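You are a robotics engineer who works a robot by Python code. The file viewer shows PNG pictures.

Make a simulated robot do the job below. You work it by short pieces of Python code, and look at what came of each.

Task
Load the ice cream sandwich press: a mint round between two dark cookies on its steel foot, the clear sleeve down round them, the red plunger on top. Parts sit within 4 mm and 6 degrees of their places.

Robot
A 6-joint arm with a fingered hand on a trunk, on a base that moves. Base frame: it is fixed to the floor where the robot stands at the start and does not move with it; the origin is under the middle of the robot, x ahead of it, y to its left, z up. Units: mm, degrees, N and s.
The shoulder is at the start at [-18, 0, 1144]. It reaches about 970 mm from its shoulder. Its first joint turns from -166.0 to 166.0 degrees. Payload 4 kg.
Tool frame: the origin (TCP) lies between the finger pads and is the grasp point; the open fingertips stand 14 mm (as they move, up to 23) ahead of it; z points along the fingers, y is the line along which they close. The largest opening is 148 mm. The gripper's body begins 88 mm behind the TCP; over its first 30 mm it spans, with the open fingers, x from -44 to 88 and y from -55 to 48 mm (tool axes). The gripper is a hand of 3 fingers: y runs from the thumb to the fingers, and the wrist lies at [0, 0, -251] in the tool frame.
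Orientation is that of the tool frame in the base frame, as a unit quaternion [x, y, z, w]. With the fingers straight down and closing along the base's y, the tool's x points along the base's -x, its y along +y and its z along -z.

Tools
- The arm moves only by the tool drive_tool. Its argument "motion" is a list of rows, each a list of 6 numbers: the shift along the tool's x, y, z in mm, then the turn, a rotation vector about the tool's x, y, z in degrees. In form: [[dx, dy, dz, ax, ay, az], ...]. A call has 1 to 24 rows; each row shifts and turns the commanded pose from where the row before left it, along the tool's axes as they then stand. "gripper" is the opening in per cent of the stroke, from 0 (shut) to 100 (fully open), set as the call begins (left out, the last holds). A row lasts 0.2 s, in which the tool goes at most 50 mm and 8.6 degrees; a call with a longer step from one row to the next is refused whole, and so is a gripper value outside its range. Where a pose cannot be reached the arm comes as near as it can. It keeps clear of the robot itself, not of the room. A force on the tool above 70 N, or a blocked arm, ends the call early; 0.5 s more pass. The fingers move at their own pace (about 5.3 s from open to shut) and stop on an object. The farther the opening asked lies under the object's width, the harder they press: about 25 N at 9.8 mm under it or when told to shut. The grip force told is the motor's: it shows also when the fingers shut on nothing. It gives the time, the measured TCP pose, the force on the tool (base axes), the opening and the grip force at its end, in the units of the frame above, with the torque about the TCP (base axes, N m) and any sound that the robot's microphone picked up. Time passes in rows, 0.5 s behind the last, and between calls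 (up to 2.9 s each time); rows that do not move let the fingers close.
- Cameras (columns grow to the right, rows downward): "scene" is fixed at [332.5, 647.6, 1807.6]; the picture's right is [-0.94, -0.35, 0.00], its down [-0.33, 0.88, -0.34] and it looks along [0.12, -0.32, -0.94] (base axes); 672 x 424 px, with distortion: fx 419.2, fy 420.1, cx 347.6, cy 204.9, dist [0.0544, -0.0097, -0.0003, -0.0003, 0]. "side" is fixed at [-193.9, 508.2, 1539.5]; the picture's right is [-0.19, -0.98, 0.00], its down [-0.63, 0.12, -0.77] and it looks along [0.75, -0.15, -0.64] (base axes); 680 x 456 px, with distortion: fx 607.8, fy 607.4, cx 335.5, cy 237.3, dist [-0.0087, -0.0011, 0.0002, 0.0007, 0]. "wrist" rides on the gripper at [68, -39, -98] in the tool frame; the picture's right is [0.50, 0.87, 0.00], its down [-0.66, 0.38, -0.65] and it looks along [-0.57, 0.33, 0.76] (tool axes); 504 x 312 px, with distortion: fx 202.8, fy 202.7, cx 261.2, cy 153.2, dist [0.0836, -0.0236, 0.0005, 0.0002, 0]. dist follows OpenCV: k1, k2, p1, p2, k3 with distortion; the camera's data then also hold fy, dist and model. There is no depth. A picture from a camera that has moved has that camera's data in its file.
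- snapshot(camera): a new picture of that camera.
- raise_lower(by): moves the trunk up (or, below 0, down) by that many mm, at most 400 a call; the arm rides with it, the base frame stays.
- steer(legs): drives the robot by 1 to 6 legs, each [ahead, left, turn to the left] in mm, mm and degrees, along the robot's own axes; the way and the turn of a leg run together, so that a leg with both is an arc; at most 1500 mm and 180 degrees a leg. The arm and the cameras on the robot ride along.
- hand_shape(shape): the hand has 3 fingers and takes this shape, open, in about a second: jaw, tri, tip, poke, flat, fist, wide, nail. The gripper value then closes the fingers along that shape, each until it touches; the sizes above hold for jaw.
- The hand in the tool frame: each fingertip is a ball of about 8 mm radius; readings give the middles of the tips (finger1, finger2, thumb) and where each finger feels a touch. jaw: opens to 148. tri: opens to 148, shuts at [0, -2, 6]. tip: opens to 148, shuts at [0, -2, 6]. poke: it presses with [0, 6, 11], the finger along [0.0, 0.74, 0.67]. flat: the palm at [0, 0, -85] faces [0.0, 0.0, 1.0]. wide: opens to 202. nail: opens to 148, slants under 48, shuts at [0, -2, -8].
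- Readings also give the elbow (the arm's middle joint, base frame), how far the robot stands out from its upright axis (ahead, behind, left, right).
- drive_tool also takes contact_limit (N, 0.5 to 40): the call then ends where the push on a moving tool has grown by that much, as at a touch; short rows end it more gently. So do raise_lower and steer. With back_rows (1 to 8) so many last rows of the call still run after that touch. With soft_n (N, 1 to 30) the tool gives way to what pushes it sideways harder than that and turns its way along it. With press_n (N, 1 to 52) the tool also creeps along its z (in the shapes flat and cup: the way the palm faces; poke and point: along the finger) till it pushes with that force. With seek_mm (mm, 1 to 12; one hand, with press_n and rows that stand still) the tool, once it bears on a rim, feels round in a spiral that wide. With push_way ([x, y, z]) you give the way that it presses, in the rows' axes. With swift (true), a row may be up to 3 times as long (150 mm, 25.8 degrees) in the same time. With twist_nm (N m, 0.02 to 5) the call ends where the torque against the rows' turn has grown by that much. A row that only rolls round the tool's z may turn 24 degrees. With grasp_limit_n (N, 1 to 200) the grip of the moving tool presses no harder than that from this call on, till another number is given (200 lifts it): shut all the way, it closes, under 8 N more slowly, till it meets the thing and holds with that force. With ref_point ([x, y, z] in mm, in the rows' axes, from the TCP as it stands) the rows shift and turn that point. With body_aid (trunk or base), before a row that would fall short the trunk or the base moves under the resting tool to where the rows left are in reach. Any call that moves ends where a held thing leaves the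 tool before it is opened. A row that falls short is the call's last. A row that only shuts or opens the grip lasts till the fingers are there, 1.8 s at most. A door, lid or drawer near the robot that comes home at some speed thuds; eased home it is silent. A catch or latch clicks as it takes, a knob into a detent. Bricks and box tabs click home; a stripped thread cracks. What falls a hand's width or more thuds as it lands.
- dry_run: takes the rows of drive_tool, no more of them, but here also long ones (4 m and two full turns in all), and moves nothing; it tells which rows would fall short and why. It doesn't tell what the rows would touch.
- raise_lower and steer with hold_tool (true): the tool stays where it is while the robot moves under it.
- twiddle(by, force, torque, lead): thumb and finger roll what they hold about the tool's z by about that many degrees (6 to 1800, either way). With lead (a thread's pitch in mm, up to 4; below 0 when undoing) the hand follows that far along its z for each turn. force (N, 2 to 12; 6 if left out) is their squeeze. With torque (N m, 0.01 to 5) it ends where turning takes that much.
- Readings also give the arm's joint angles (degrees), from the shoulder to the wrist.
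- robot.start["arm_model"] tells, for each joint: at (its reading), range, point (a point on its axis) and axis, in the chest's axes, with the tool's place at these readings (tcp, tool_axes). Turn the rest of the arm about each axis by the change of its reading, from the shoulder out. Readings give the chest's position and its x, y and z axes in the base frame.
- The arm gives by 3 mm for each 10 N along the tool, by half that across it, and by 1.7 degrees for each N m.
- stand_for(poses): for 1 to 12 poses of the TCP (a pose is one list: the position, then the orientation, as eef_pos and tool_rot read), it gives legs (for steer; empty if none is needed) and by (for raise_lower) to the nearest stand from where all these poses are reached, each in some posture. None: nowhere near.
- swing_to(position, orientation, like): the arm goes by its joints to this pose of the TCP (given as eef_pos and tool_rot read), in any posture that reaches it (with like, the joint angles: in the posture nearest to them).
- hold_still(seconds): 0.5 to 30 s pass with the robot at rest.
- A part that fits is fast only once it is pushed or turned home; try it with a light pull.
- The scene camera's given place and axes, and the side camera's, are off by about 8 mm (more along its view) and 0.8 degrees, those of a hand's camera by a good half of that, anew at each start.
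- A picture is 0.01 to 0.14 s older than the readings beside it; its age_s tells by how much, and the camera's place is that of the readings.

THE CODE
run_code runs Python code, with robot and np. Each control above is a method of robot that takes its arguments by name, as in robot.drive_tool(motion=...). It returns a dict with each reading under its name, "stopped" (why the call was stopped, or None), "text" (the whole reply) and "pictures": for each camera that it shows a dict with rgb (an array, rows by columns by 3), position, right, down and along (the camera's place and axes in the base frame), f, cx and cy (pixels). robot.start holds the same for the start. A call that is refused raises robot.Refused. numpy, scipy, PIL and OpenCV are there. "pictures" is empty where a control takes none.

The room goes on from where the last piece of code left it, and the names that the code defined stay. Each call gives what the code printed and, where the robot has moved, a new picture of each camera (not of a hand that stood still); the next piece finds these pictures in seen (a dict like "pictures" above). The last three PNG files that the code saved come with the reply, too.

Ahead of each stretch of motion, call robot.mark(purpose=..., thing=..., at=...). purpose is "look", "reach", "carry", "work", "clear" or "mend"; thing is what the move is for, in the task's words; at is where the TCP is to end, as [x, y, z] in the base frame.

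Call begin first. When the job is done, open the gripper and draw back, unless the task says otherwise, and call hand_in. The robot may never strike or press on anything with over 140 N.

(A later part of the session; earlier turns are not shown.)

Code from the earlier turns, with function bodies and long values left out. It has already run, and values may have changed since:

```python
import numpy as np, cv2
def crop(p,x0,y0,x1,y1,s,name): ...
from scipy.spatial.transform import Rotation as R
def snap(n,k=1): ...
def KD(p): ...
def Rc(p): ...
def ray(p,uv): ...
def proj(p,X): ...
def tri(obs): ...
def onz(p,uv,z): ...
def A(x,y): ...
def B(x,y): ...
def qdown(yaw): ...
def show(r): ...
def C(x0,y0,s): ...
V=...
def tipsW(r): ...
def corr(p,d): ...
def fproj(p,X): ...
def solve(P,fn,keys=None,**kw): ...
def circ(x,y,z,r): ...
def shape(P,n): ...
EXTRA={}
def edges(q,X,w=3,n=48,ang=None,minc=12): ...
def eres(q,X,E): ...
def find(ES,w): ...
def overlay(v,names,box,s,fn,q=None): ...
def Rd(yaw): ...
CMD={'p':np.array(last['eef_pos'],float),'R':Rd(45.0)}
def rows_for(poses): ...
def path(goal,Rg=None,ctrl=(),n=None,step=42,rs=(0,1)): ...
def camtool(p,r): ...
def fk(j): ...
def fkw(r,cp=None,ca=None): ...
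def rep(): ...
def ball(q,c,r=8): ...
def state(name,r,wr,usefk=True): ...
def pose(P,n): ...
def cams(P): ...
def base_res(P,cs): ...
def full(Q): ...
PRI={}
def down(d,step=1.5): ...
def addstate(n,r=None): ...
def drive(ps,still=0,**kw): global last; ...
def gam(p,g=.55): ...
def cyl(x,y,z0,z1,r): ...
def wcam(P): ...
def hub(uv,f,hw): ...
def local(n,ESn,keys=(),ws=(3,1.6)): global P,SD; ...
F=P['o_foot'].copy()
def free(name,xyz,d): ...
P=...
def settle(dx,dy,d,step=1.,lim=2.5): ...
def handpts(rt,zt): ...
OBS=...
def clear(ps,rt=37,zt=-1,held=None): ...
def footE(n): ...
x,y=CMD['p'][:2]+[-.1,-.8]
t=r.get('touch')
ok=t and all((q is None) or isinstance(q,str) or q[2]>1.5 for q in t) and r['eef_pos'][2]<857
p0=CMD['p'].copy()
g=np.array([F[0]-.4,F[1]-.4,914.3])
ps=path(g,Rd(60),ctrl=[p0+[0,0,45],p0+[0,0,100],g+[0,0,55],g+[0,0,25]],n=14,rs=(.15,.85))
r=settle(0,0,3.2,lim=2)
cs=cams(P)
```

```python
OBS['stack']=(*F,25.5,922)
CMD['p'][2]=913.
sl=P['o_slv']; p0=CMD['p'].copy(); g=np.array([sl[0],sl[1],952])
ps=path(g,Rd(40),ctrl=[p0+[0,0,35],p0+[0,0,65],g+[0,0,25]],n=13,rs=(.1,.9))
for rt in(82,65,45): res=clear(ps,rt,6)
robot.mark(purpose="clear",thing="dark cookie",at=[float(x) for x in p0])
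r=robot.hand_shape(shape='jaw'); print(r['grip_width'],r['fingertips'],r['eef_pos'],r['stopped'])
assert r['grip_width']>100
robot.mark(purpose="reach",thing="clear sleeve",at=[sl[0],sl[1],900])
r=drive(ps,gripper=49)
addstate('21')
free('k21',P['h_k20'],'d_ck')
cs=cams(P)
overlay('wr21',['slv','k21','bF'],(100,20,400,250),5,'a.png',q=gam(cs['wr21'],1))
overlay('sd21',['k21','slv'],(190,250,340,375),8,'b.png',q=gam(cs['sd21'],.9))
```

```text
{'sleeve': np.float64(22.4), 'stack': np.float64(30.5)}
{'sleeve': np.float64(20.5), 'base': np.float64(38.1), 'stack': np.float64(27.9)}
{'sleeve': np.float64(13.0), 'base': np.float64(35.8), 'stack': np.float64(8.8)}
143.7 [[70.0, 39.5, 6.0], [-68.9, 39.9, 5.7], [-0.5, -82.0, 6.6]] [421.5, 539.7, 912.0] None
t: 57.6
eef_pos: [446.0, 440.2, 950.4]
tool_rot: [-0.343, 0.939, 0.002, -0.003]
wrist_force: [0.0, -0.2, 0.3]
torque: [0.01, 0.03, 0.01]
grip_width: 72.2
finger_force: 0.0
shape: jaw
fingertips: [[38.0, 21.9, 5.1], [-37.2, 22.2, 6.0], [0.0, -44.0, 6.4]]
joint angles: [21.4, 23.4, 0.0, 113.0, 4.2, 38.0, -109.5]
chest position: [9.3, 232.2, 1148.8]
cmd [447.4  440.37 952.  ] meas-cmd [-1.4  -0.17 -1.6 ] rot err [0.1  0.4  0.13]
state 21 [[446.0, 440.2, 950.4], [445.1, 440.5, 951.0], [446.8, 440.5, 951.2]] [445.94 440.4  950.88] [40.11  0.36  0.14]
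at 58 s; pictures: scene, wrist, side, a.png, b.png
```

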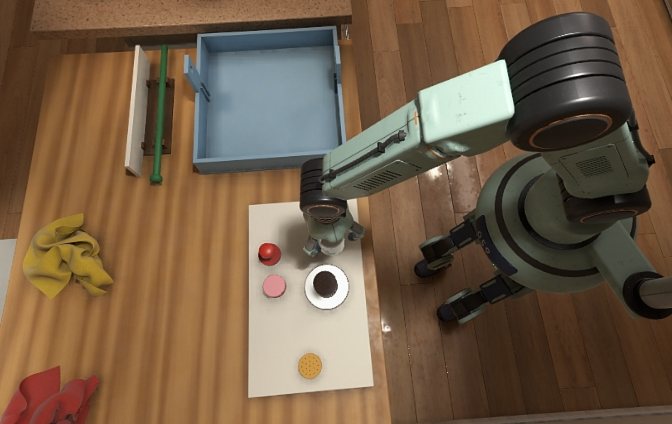

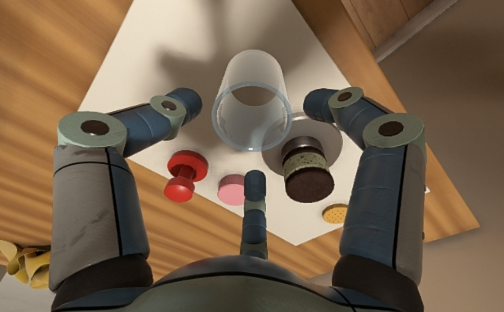

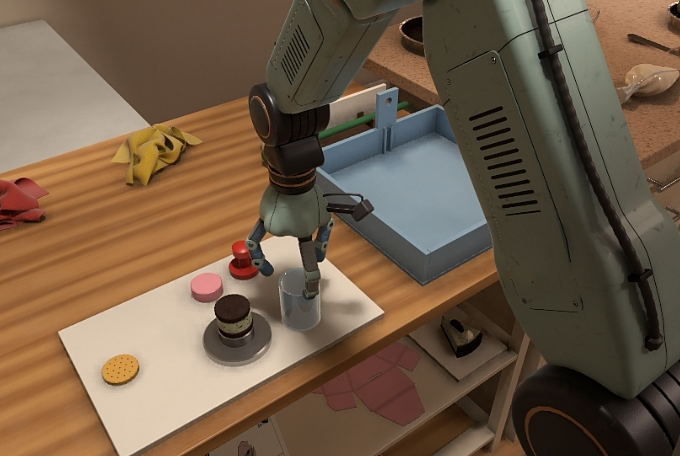

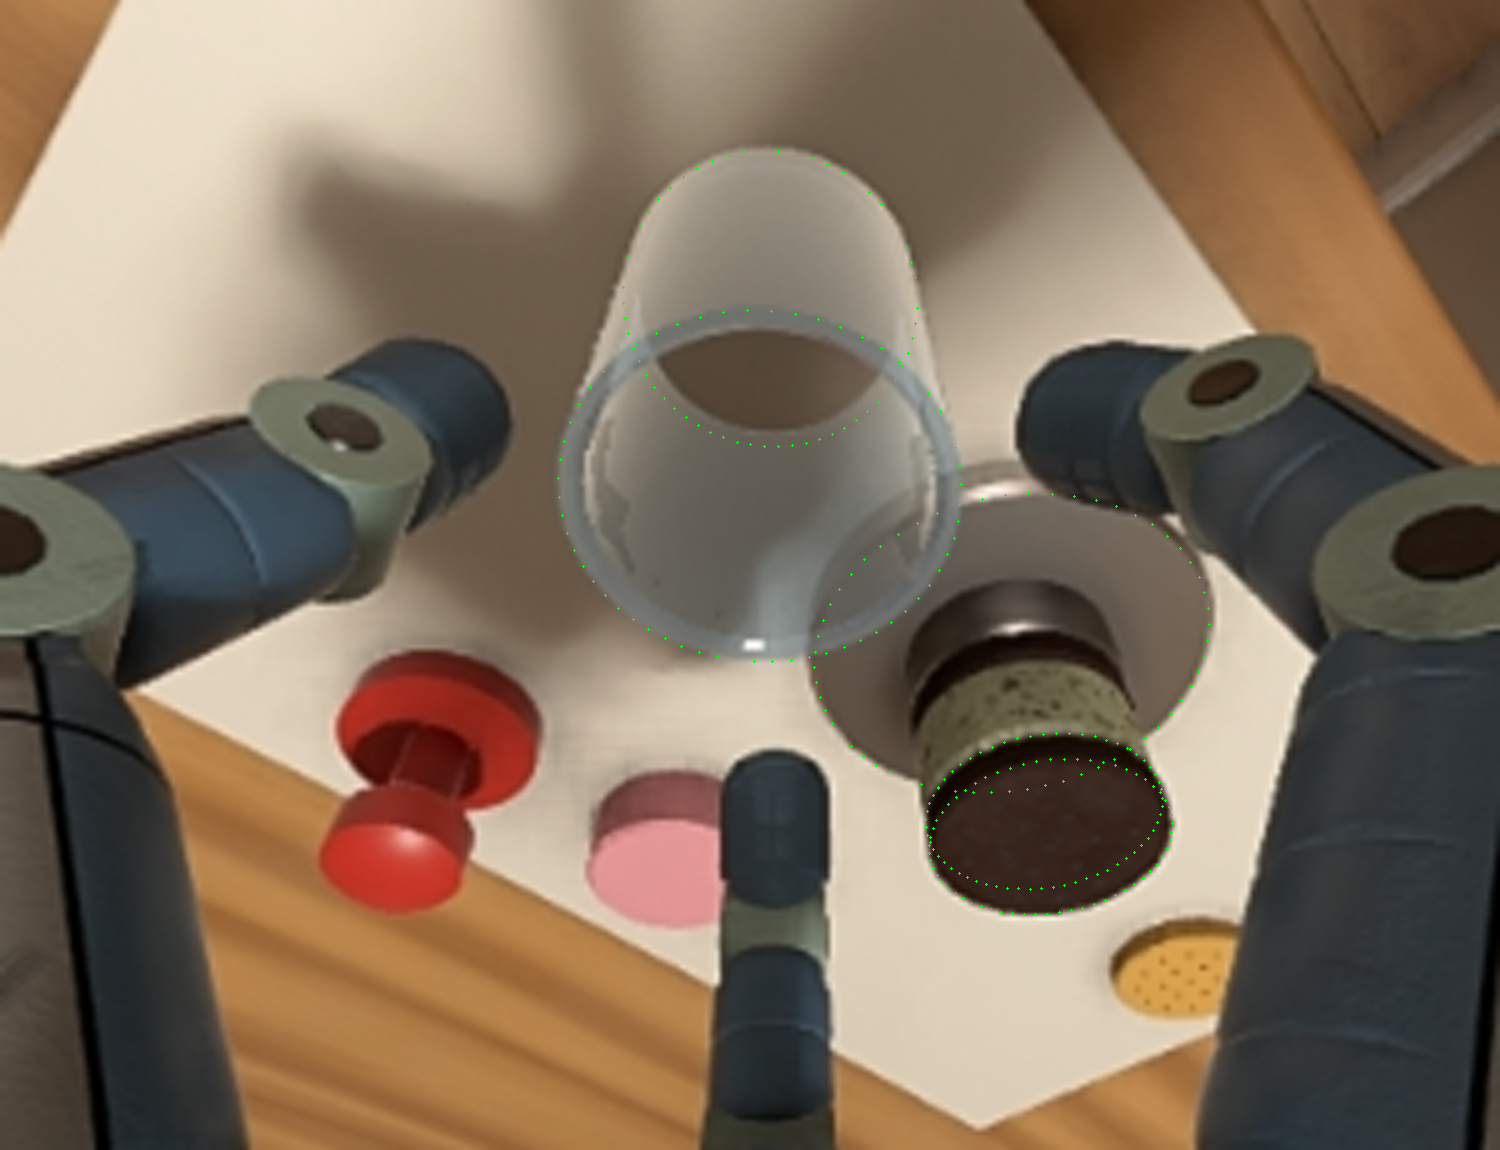

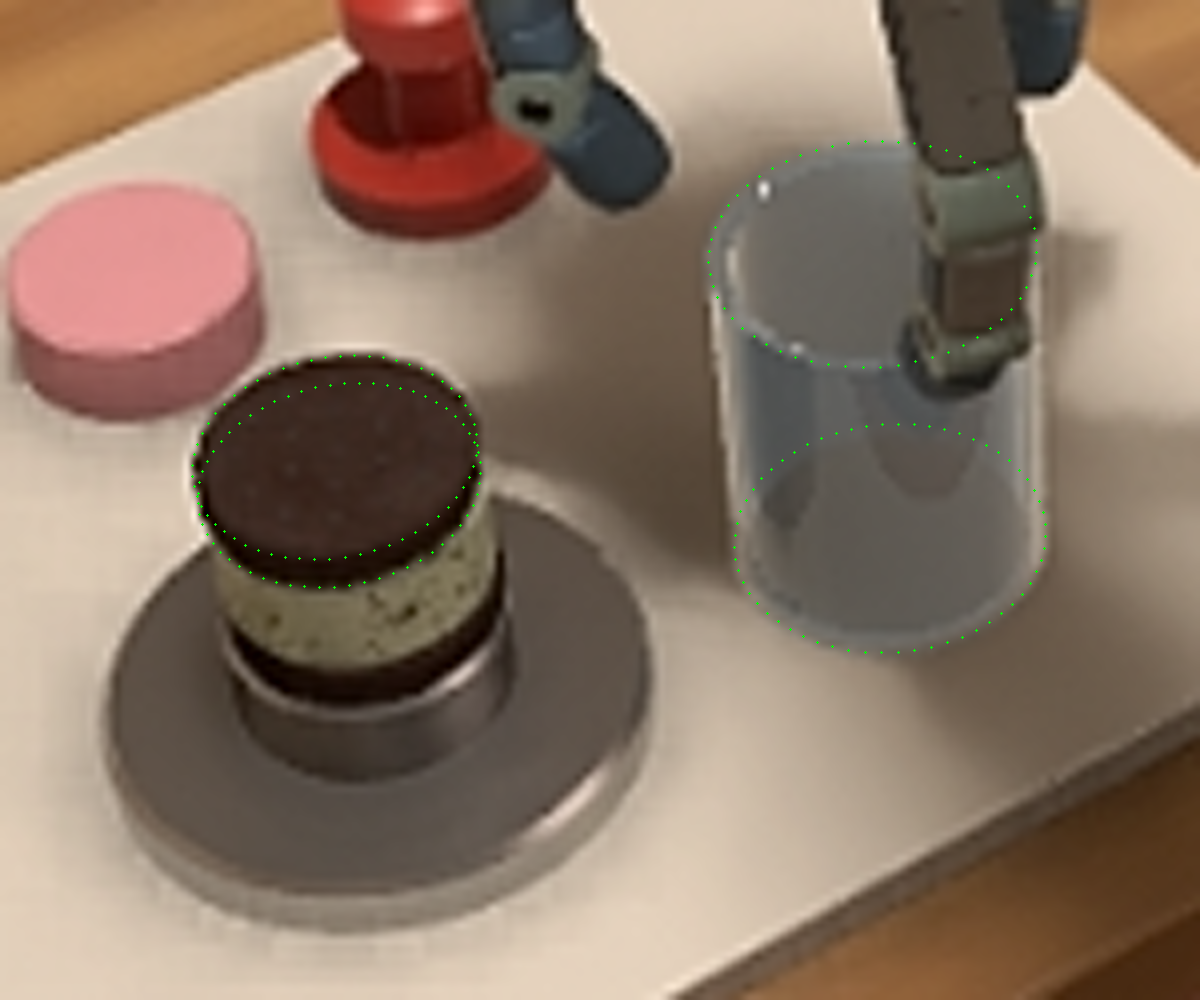

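```python
P['d_s2']=np.array([29.7,26.4,75.,29.7,26.4])  # top outer, top inner, h, bottom outer, bottom inner
EXTRA['sTo']=lambda Q:circ(*Q['o_slv'],Q['zb'][0]+Q['d_s2'][2],Q['d_s2'][0])
EXTRA['sTi']=lambda Q:circ(*Q['o_slv'],Q['zb'][0]+Q['d_s2'][2],Q['d_s2'][1])
EXTRA['sBo']=lambda Q:circ(*Q['o_slv'],Q['zb'][0],Q['d_s2'][3])
EXTRA['sBi']=lambda Q:circ(*Q['o_slv'],Q['zb'][0],Q['d_s2'][4])
E21=[('wr21','sTo',None),('wr21','sTi',[(230,310)]),('wr21','sBo',[(195,345)]),('wr21','sBi',[(30,150)]),('wr21','k21',None),('sd21','k21',None),('wr21','bF',[(310,50),(110,170)]),('wr21','pB',[(190,340)]),('wr21','plg',[(140,50)]),('wr21','pink',[(90,270)]),('sd0','sTo',[(180,359)]),('sc0','sTo',[(160,20)]),('sd21','sBo',[(10,110)])]
local('21',E21,['o_slv','d_s2','h_k21'],ws=(2,1.3))
cs=cams(P)
overlay('wr21',['sTo','sTi','sBo','sBi'],(195,35,310,165),10,'a.png')
crop(V['wr21'][1],195,35,310,165,10,'b.png')
crop(V['wr10'][1],30,0,240,60,7,'c.png')
```

```text
tool [446.2  440.44 950.87] {'o_slv': (array([447.76, 440.4 ]), array([0.23, 0.23])), 'd_s2': (array([29.78, 26.81, 73.74, 30.02, 25.87]), array([0.15, 0.23, 0.47, 0.27, 0.31])), 'h_k21': (array([422.94, 539.23, 912.86]), array([0.23, 0.22, 0.29]))}
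[('wr21', 'sTo', 38, 0.16), ('wr21', 'sTi', 10, 0.23), ('wr21', 'sBo', 21, 0.24), ('wr21', 'sBi', 17, 0.14), ('wr21', 'k21', 46, 0.15), ('sd21', 'k21', 48, 0.22), ('wr21', 'bF', 18, 0.52), ('wr21', 'pB', 20, 0.12), ('wr21', 'plg', 36, 0.14), ('wr21', 'pink', 25, 0.26), ('sd0', 'sTo', 24, 0.13), ('sc0', 'sTo', 27, 0.14), ('sd21', 'sBo', 11, 0.26)]
at 58 s; pictures: a.png, b.png, c.png
```

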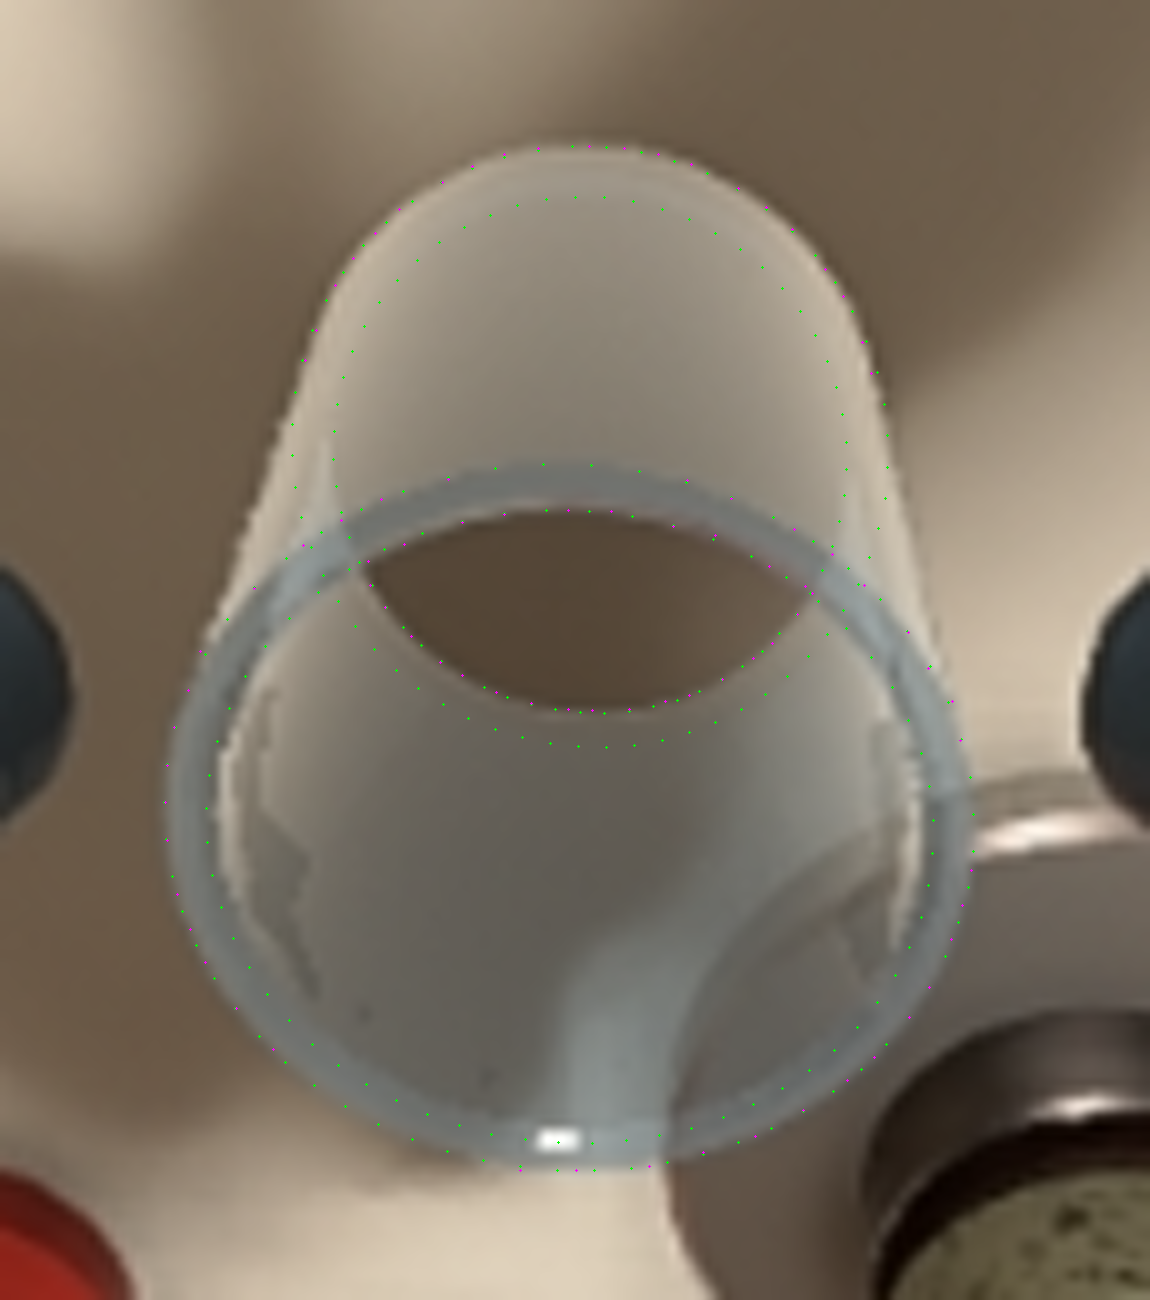

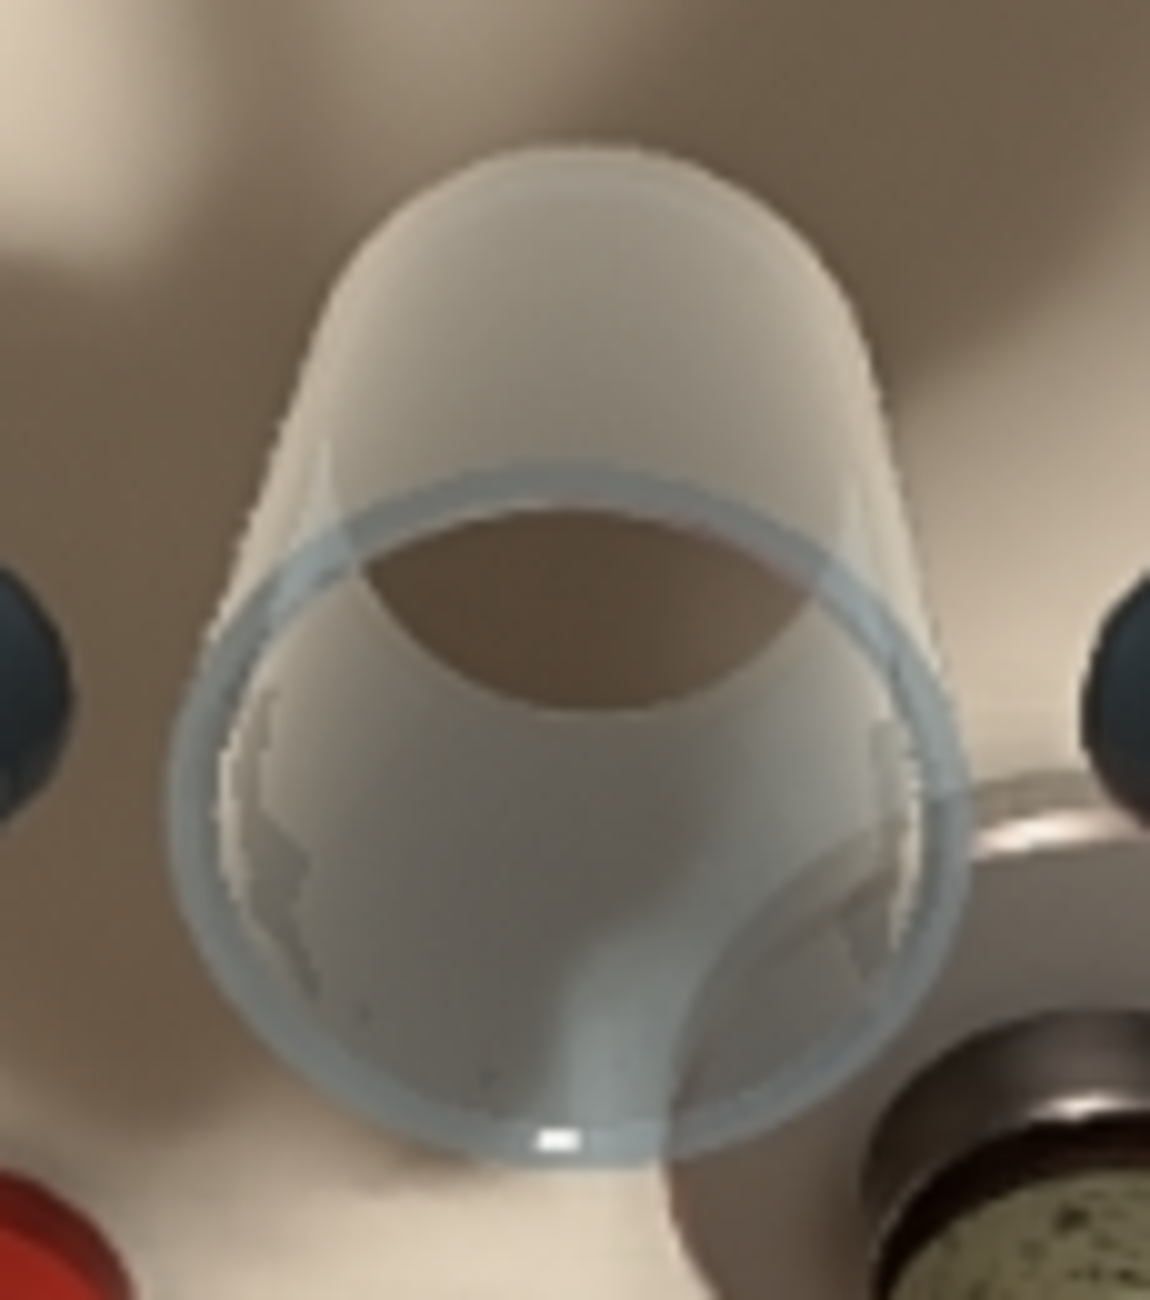

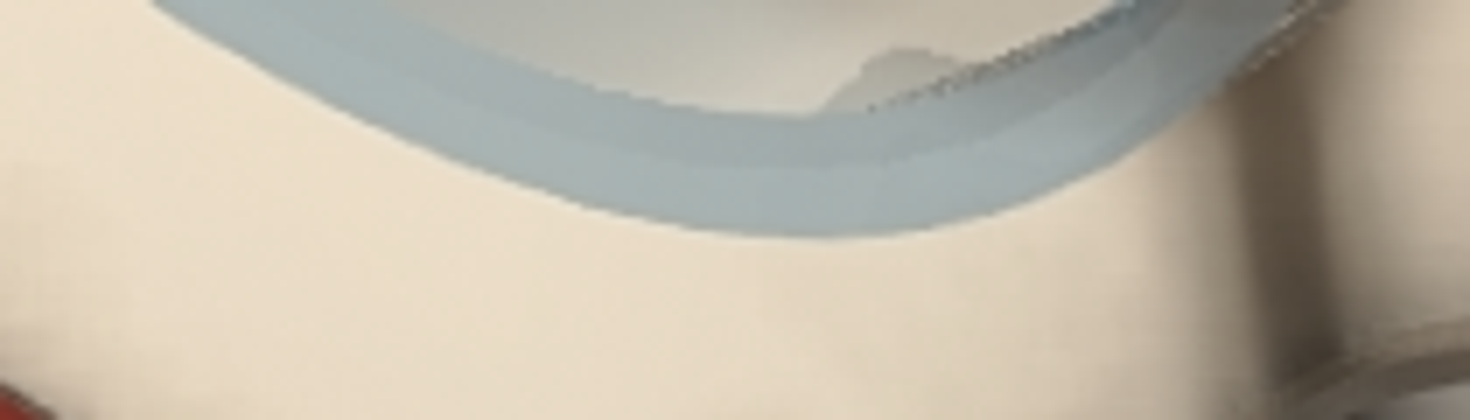

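```python
sl=P['o_slv']; g=np.array([sl[0]+.3,sl[1]-.1,902])
ps=path(g,ctrl=[g+[0,0,35]],n=5); res=clear(ps,42,6)
r=drive(ps,gripper=44)
addstate('22')
local('22',[('wr22','sTo',[(0,180)]),('wr22','sBo',[(215,325)]),('wr22','plg',[(140,50)])],ws=(2.5,1.3)); print(sl)
overlay('wr22',['sTo','sBo','plg'],(130,40,380,240),5,'a.png')
```

```text
{'sleeve': np.float64(1.9), 'base': np.float64(29.6), 'stack': np.float64(25.1)}
t: 59.1
eef_pos: [448.2, 441.4, 900.9]
tool_rot: [-0.343, 0.939, 0.002, -0.003]
wrist_force: [0.8, -0.3, -0.6]
torque: [0.0, -0.01, 0.02]
grip_width: 65.4
finger_force: 0.0
shape: jaw
fingertips: [[35.3, 20.1, 5.9], [-34.8, 20.1, 6.2], [0.3, -40.5, 5.9]]
joint angles: [21.2, 29.5, 0.0, 113.3, 4.8, 31.6, -110.2]
chest position: [9.3, 232.2, 1148.8]
cmd [448.06 440.3  902.  ] meas-cmd [ 0.14  1.1  -1.1 ] rot err [0.1  0.4  0.13]
state 22 [[448.2, 441.4, 900.9], [448.2, 441.4, 900.4], [448.9, 440.8, 901.1]] [448.43 441.18 900.79] [40.12  0.34  0.09]
tool [448.34 440.69 900.35] {}
[('wr22', 'sTo', 24, 0.16), ('wr22', 'sBo', 15, 0.11), ('wr22', 'plg', 36, 0.1)]
[447.76 440.4 ]
at 59 s; pictures: scene, wrist, side, a.png
```

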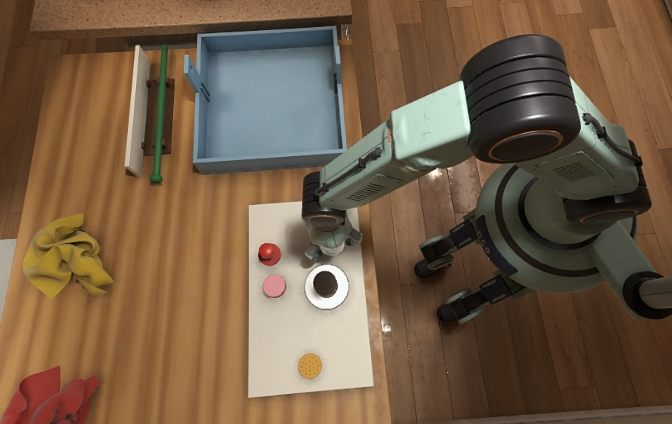

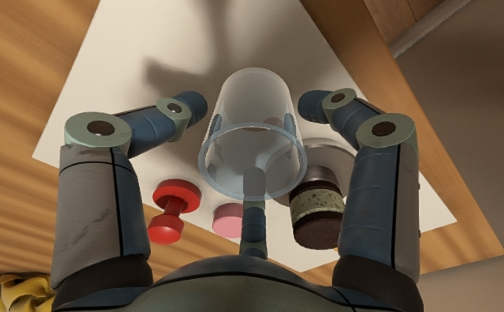

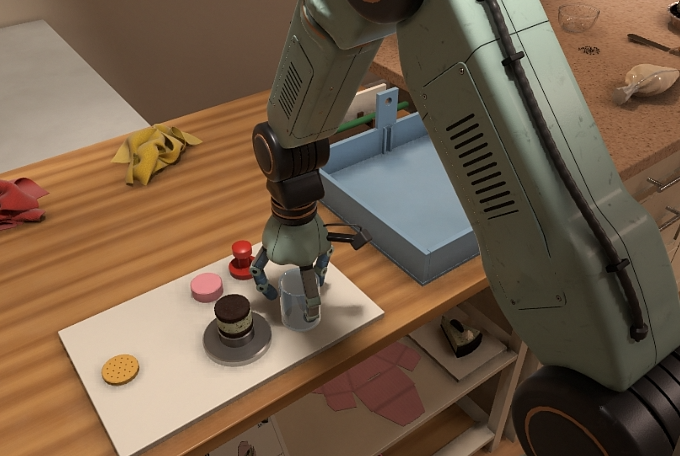

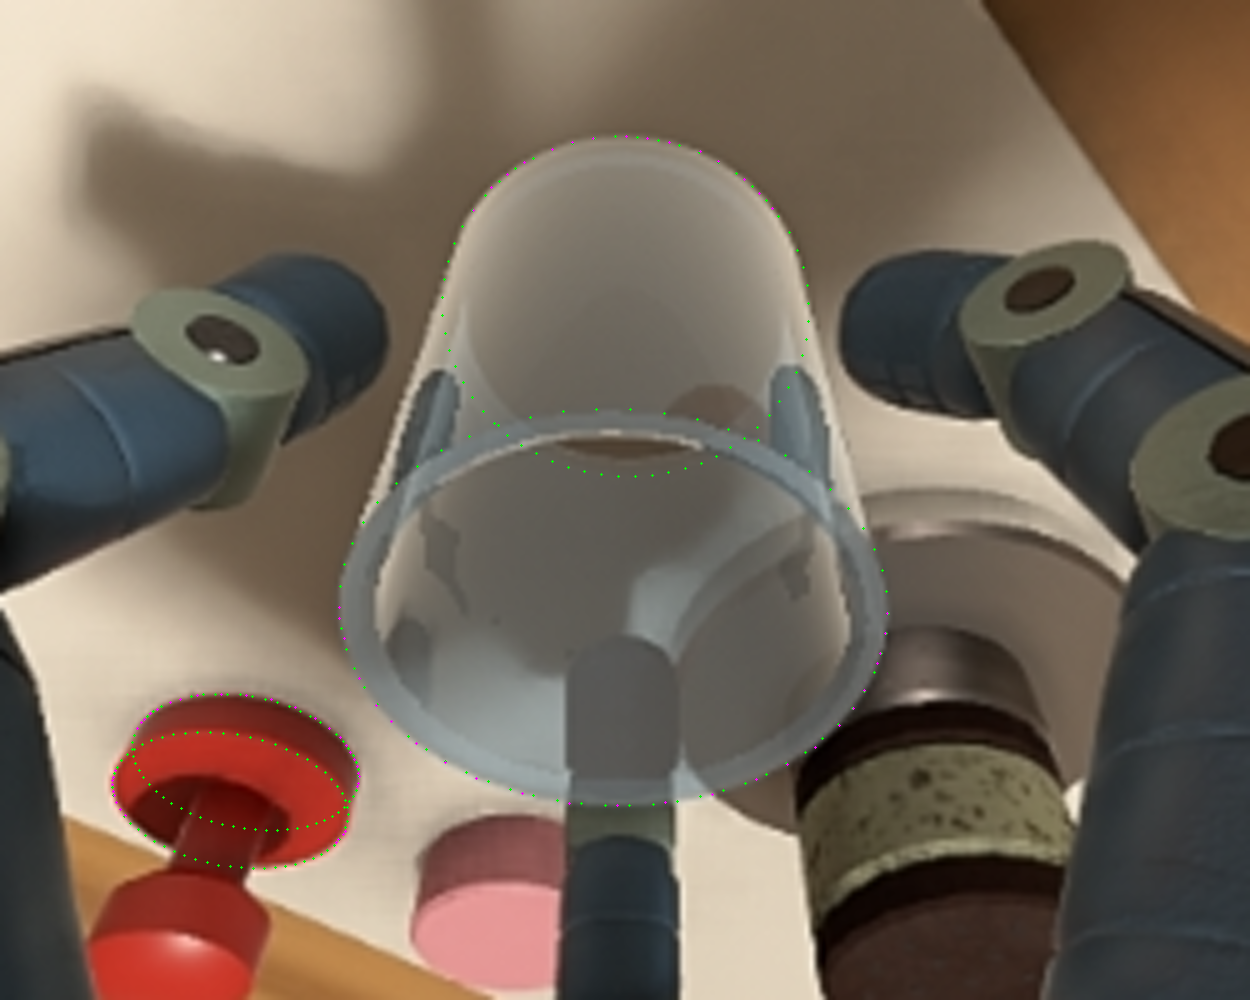

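```python
r=drive([],still=5,gripper=0,grasp_limit_n=7)
addstate('23')
def freesl(name,x):  # bottom centre xyz, lean (top minus bottom) xy
    P['h_'+name]=np.array(x,float)
    def mk(i,top):
        def f(Q):
            h=Q['h_'+name]; H=Q['d_s2'][2]
            Rr=R.from_rotvec([-h[4]/H,h[3]/H,0]); return h[:3]+Rr.apply(circ(0,0,H*top,Q['d_s2'][i]))
        return f
    for sfx,i,top in(('To',0,1),('Ti',1,1),('Bo',3,0),('Bi',4,0)): EXTRA[name+sfx]=mk(i,top)
freesl('s23',[*sl,P['zb'][0],0,0])
local('23',[('wr23','s23To',[(0,180)]),('wr23','s23Bo',[(215,325)]),('wr23','plg',[(140,50)])],['h_s23'],ws=(2.5,1.3))
t,M=pose(P,'23'); inh=M.T@(P['h_s23'][:3]-t); print(inh)
overlay('wr23',['s23To','s23Bo','plg'],(130,40,380,240),5,'a.png')
```

```text
t: 60.8
eef_pos: [448.2, 441.5, 900.8]
tool_rot: [-0.343, 0.939, 0.002, -0.003]
wrist_force: [-0.3, -0.2, 0.2]
mean force: [0.04, -0.06, 0.31]
torque: [0.03, 0.01, 0.01]
grip_width: 56.0
finger_force: 6.8
shape: jaw
fingertips: [[30.0, 18.0, 5.8], [-31.0, 17.8, 4.6], [0.1, -34.9, 5.6]]
touch: [[24.8, 13.6, 6.1], [-25.9, 14.1, 5.3], [0.1, -30.0, 5.9]]
joint angles: [21.2, 29.5, 0.0, 113.4, 4.8, 31.5, -110.2]
chest position: [9.4, 232.2, 1148.8]
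cmd [448.06 440.3  902.  ] meas-cmd [ 0.14  1.2  -1.2 ] rot err [0.1  0.4  0.13]
state 23 [[448.2, 441.5, 900.8], [448.1, 441.4, 900.3], [448.5, 440.5, 900.7]] [448.26 441.14 900.6 ] [40.12  0.33  0.09]
tool [448.33 440.79 900.42] {'h_s23': (array([448.55, 441.02, 852.73,   0.58,   0.59]), array([0.5 , 0.46, 0.55, 0.6 , 1.07]))}
[('wr23', 's23To', 23, 0.16), ('wr23', 's23Bo', 15, 0.14), ('wr23', 'plg', 36, 0.13)]
[-0.48 -0.2  47.68]
at 61 s; pictures: scene, wrist, side, a.png
```

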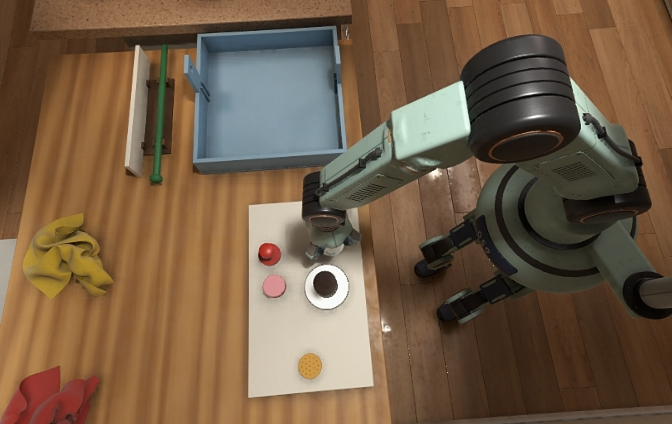

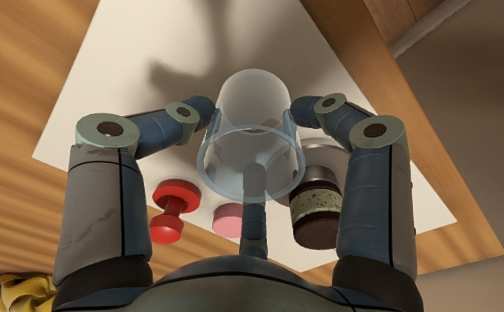

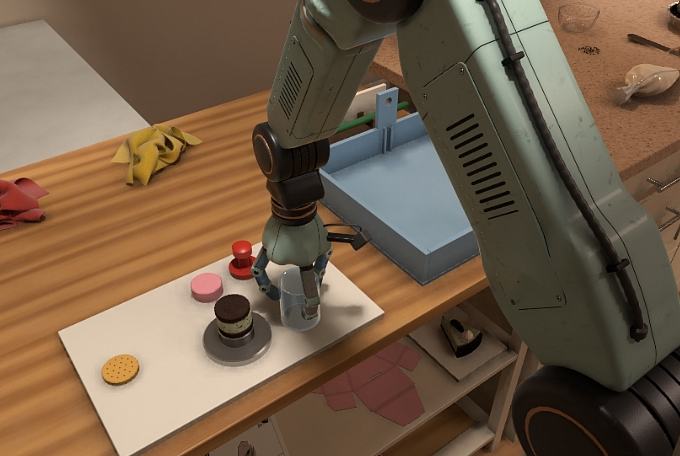

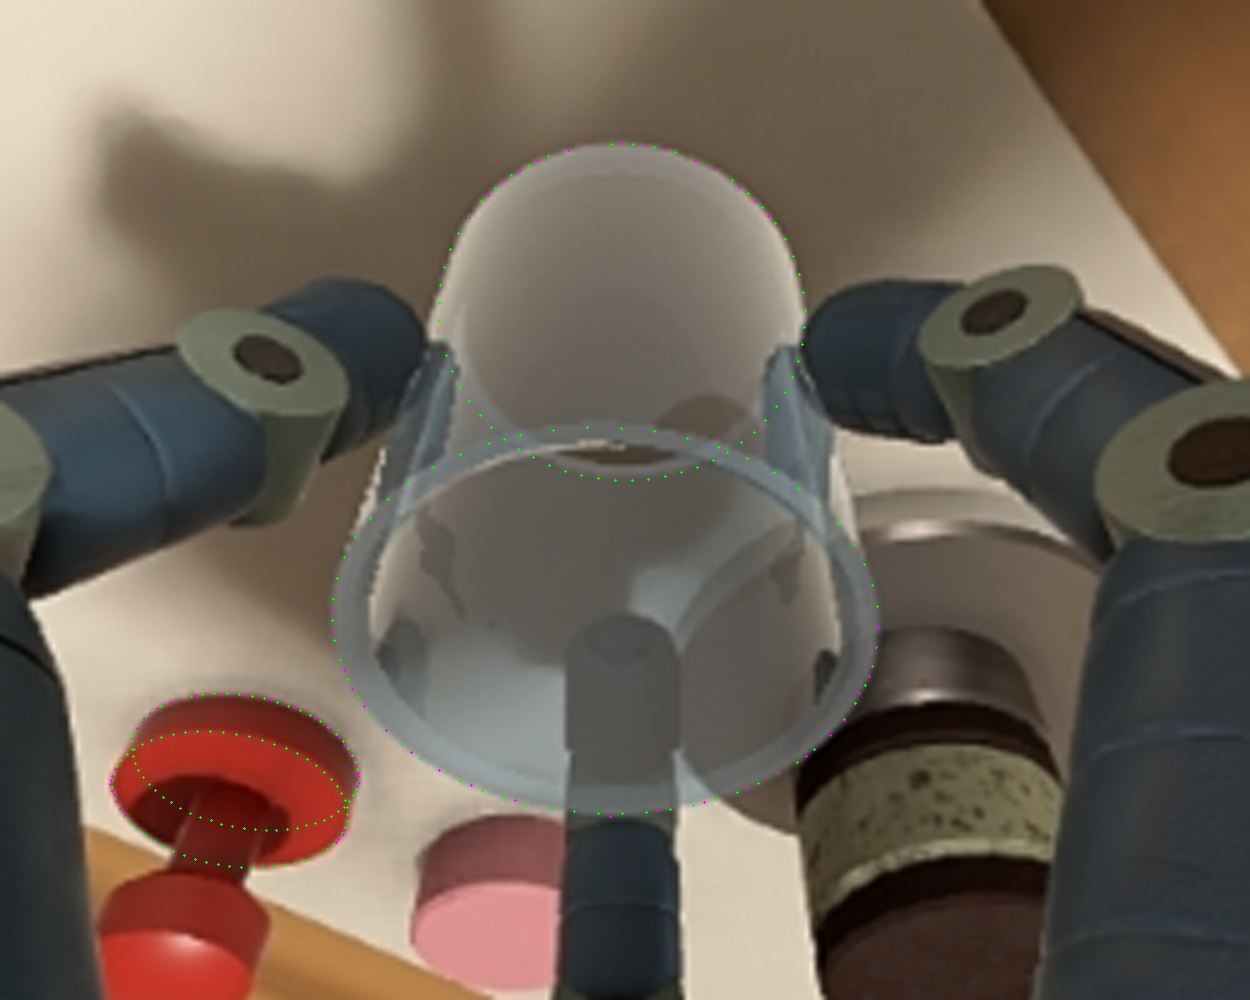

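```python
CMD['p'][2]-=1.3
p0=CMD['p'].copy(); Rg=R.from_rotvec(np.radians([.3,-.4,0]))*CMD['R']
TG=np.array([422.6,538.9])
g=np.array([TG[0]-.6,TG[1]-.9,973])
ps=path(g,Rg,ctrl=[p0+[0,0,60],p0+[0,0,115],g+[0,0,40],g+[0,0,20]],n=12)
del OBS['sleeve']; res=clear(ps,35,6,held=(30,48)); print(np.array([p for p,_ in ps]))
robot.mark(purpose="carry",thing="clear sleeve",at=[g[0],g[1],911])
r=drive(ps,still=1)
addstate('24')
t,M=pose(P,'24'); freesl('s24',[*(t+M@inh),0,0])
overlay('wr24',['s24To','s24Bo','plg','bF','pB','k21'],(60,0,380,220),5,'a.png')
overlay('sd24',['s24To','s24Bo','k21'],(170,240,290,375),9,'b.png')
```

```text
{'base': np.float64(21.7), 'stack': np.float64(4.9)}
[[ 448.05  440.31  907.59]
 [ 448.    440.5   918.77]
 [ 447.73  441.53  933.76]
 [ 446.84  444.87  951.58]
 [ 444.74  452.73  970.23]
 [ 441.06  466.54  986.21]
 [ 436.19  484.78  996.4 ]
 [ 431.04  504.09 1000.13]
 [ 426.42  521.44  997.89]
 [ 423.17  533.6   990.05]
 [ 422.08  537.71  979.87]
 [ 422.    538.    973.  ]]
t: 63.9
eef_pos: [422.5, 537.3, 974.0]
tool_rot: [-0.343, 0.939, 0.002, 0.003]
wrist_force: [-0.1, 0.0, -1.6]
torque: [-0.07, 0.0, -0.03]
grip_width: 56.0
finger_force: 7.3
shape: jaw
fingertips: [[30.1, 17.0, 5.9], [-31.0, 17.8, 4.6], [0.1, -34.9, 5.6]]
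touch: [[26.1, 14.0, 6.2], [-26.4, 13.7, 4.6], [-0.5, -29.1, 6.3]]
joint angles: [9.5, 23.4, 0.0, 107.1, 1.7, 42.8, -95.6]
chest position: [9.4, 232.2, 1148.8]
cmd [422. 538. 973.] meas-cmd [ 0.5 -0.7  1. ] rot err [0.03 0.15 0.13]
state 24 [[422.5, 537.3, 974.0], [422.7, 536.9, 974.8], [423.0, 537.0, 974.4]] [422.74 537.06 974.4 ] [40.11 -0.27  0.34]
at 64 s; pictures: scene, wrist, side, a.png, b.png
```

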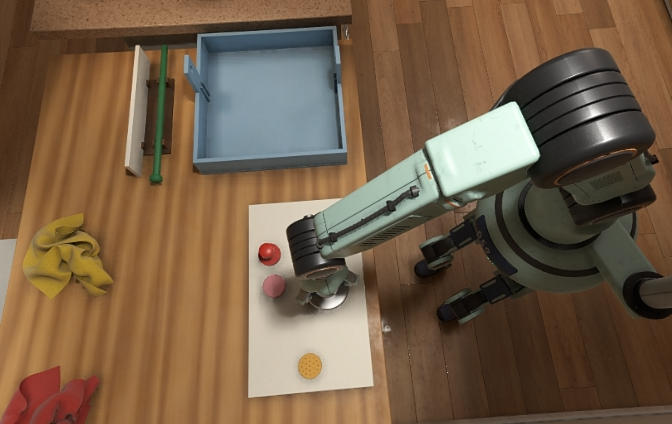

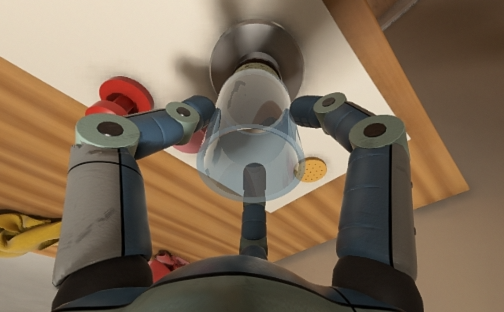

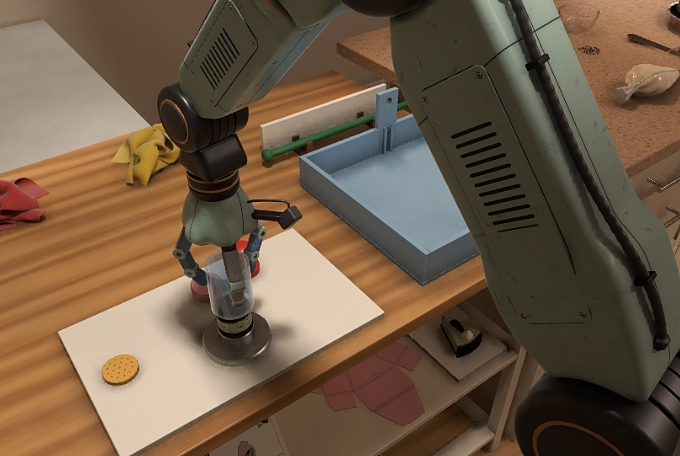

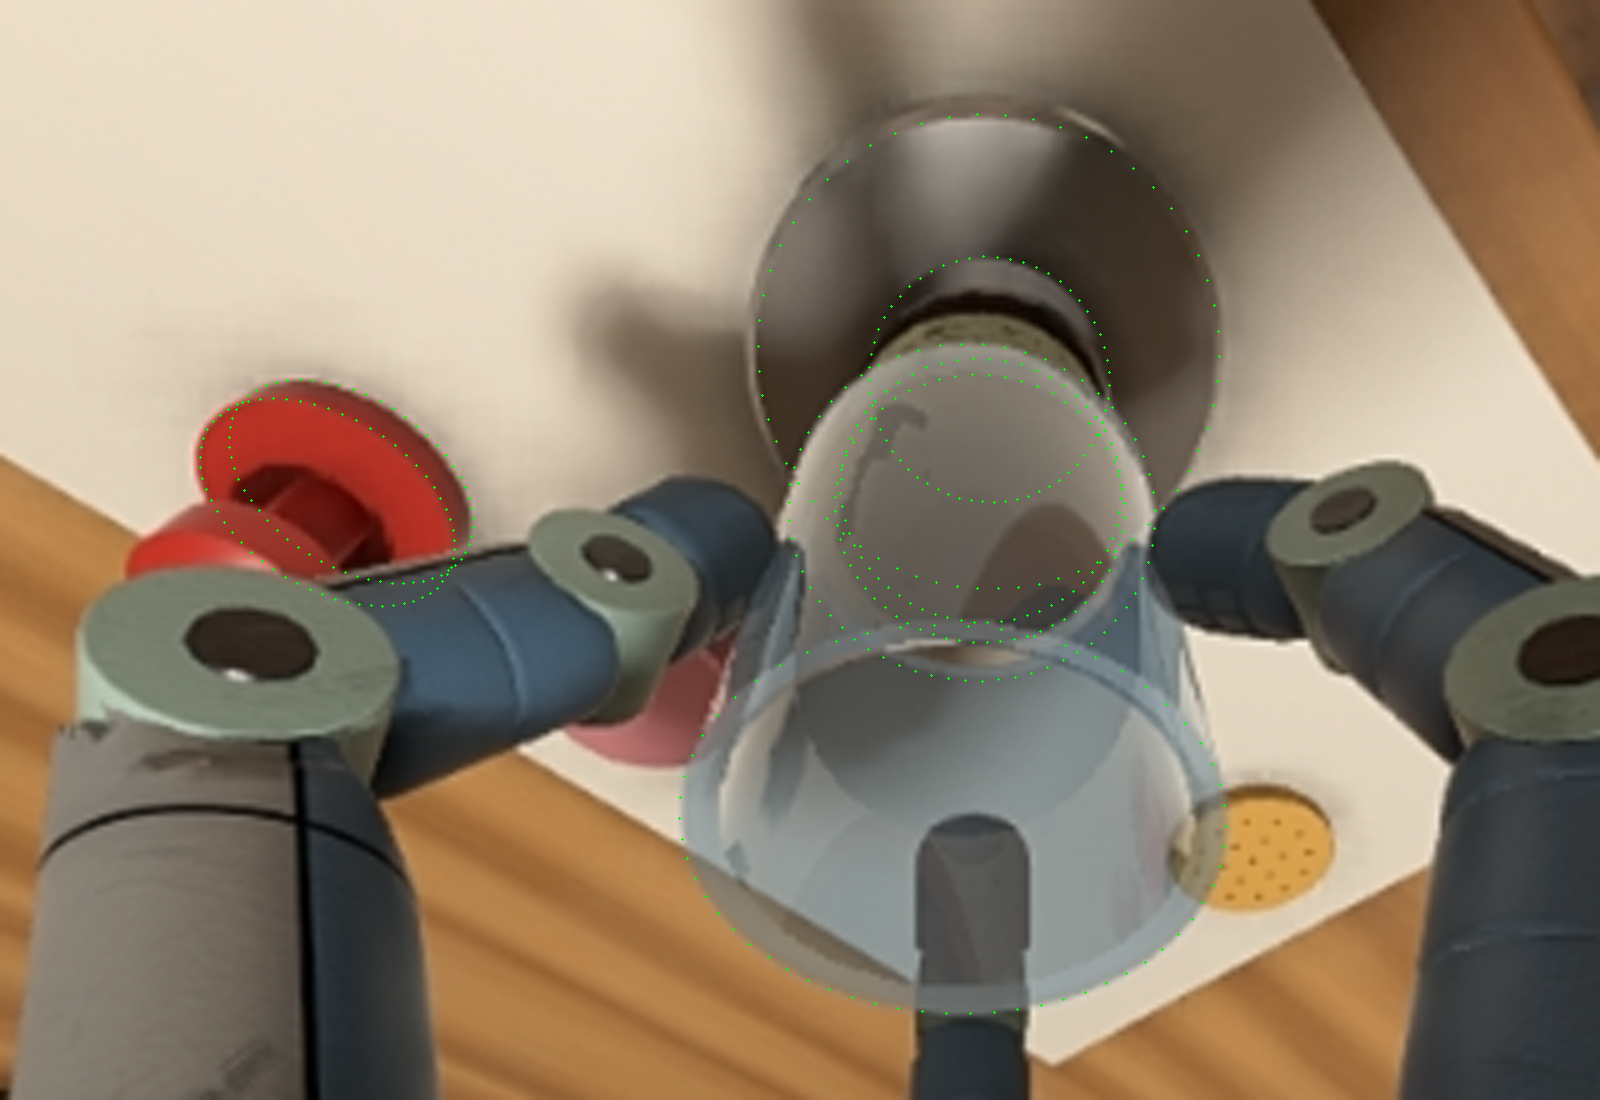

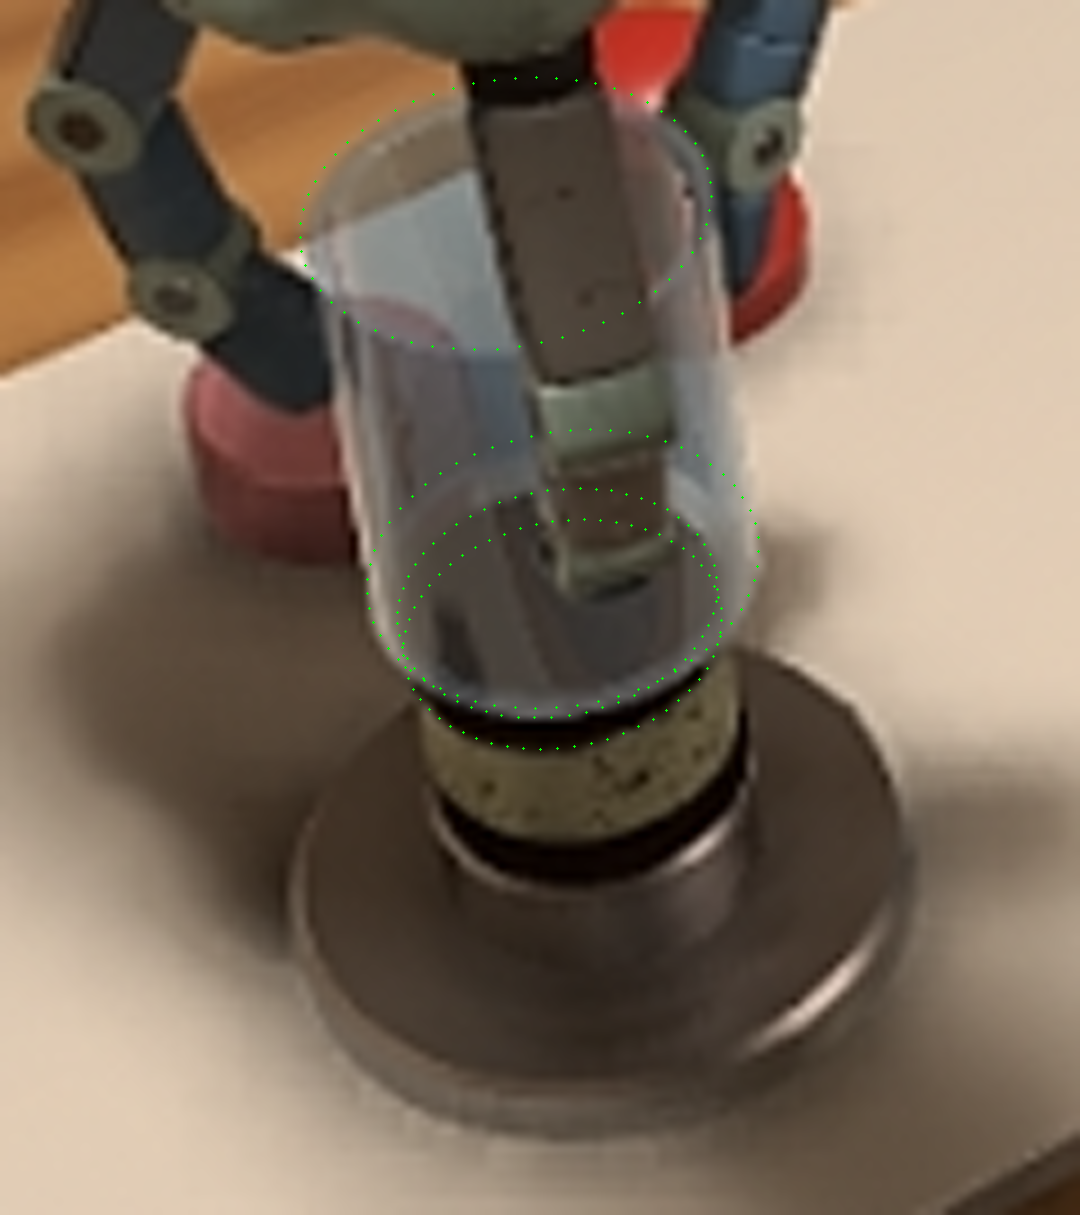

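```python
def slvfit(n,extra=()):
    t,M=pose(P,n); s='s'+n; freesl(s,[*(t+M@inh),0,0]); w='wr'+n; d='sd'+n
    local(n,[(w,s+'To',[(30,180)]),(w,s+'Bo',[(205,335)]),(w,'plg',[(180,0)]),(w,'bF',[(240,290)]),(d,s+'Bo',[(350,15),(40,175)]),(d,s+'To',[(190,235),(300,350)]),*extra],['h_'+s],ws=(2,1.3))
slvfit('24',[('wr24','yelc',[(260,90)]),('wr24','m19',[(230,310)]),('wr24','base',[(160,230),(310,20)])])
overlay('wr24',['s24To','s24Bo','bF','m19'],(180,10,340,210),6,'a.png')
```

```text
tool [422.05 537.   973.86] {'h_s24': (array([422.49, 537.6 , 926.24,   0.01,  -0.58]), array([0.4 , 0.22, 0.37, 0.61, 0.53]))}
[('wr24', 's24To', 21, 0.24), ('wr24', 's24Bo', 16, 0.5), ('wr24', 'plg', 25, 0.16), ('wr24', 'bF', 5, 0.21), ('sd24', 's24Bo', 22, 0.25), ('sd24', 's24To', 12, 0.13), ('wr24', 'yelc', 26, 0.15), ('wr24', 'm19', 11, 0.16), ('wr24', 'base', 13, 0.75)]
at 64 s; pictures: a.png
```

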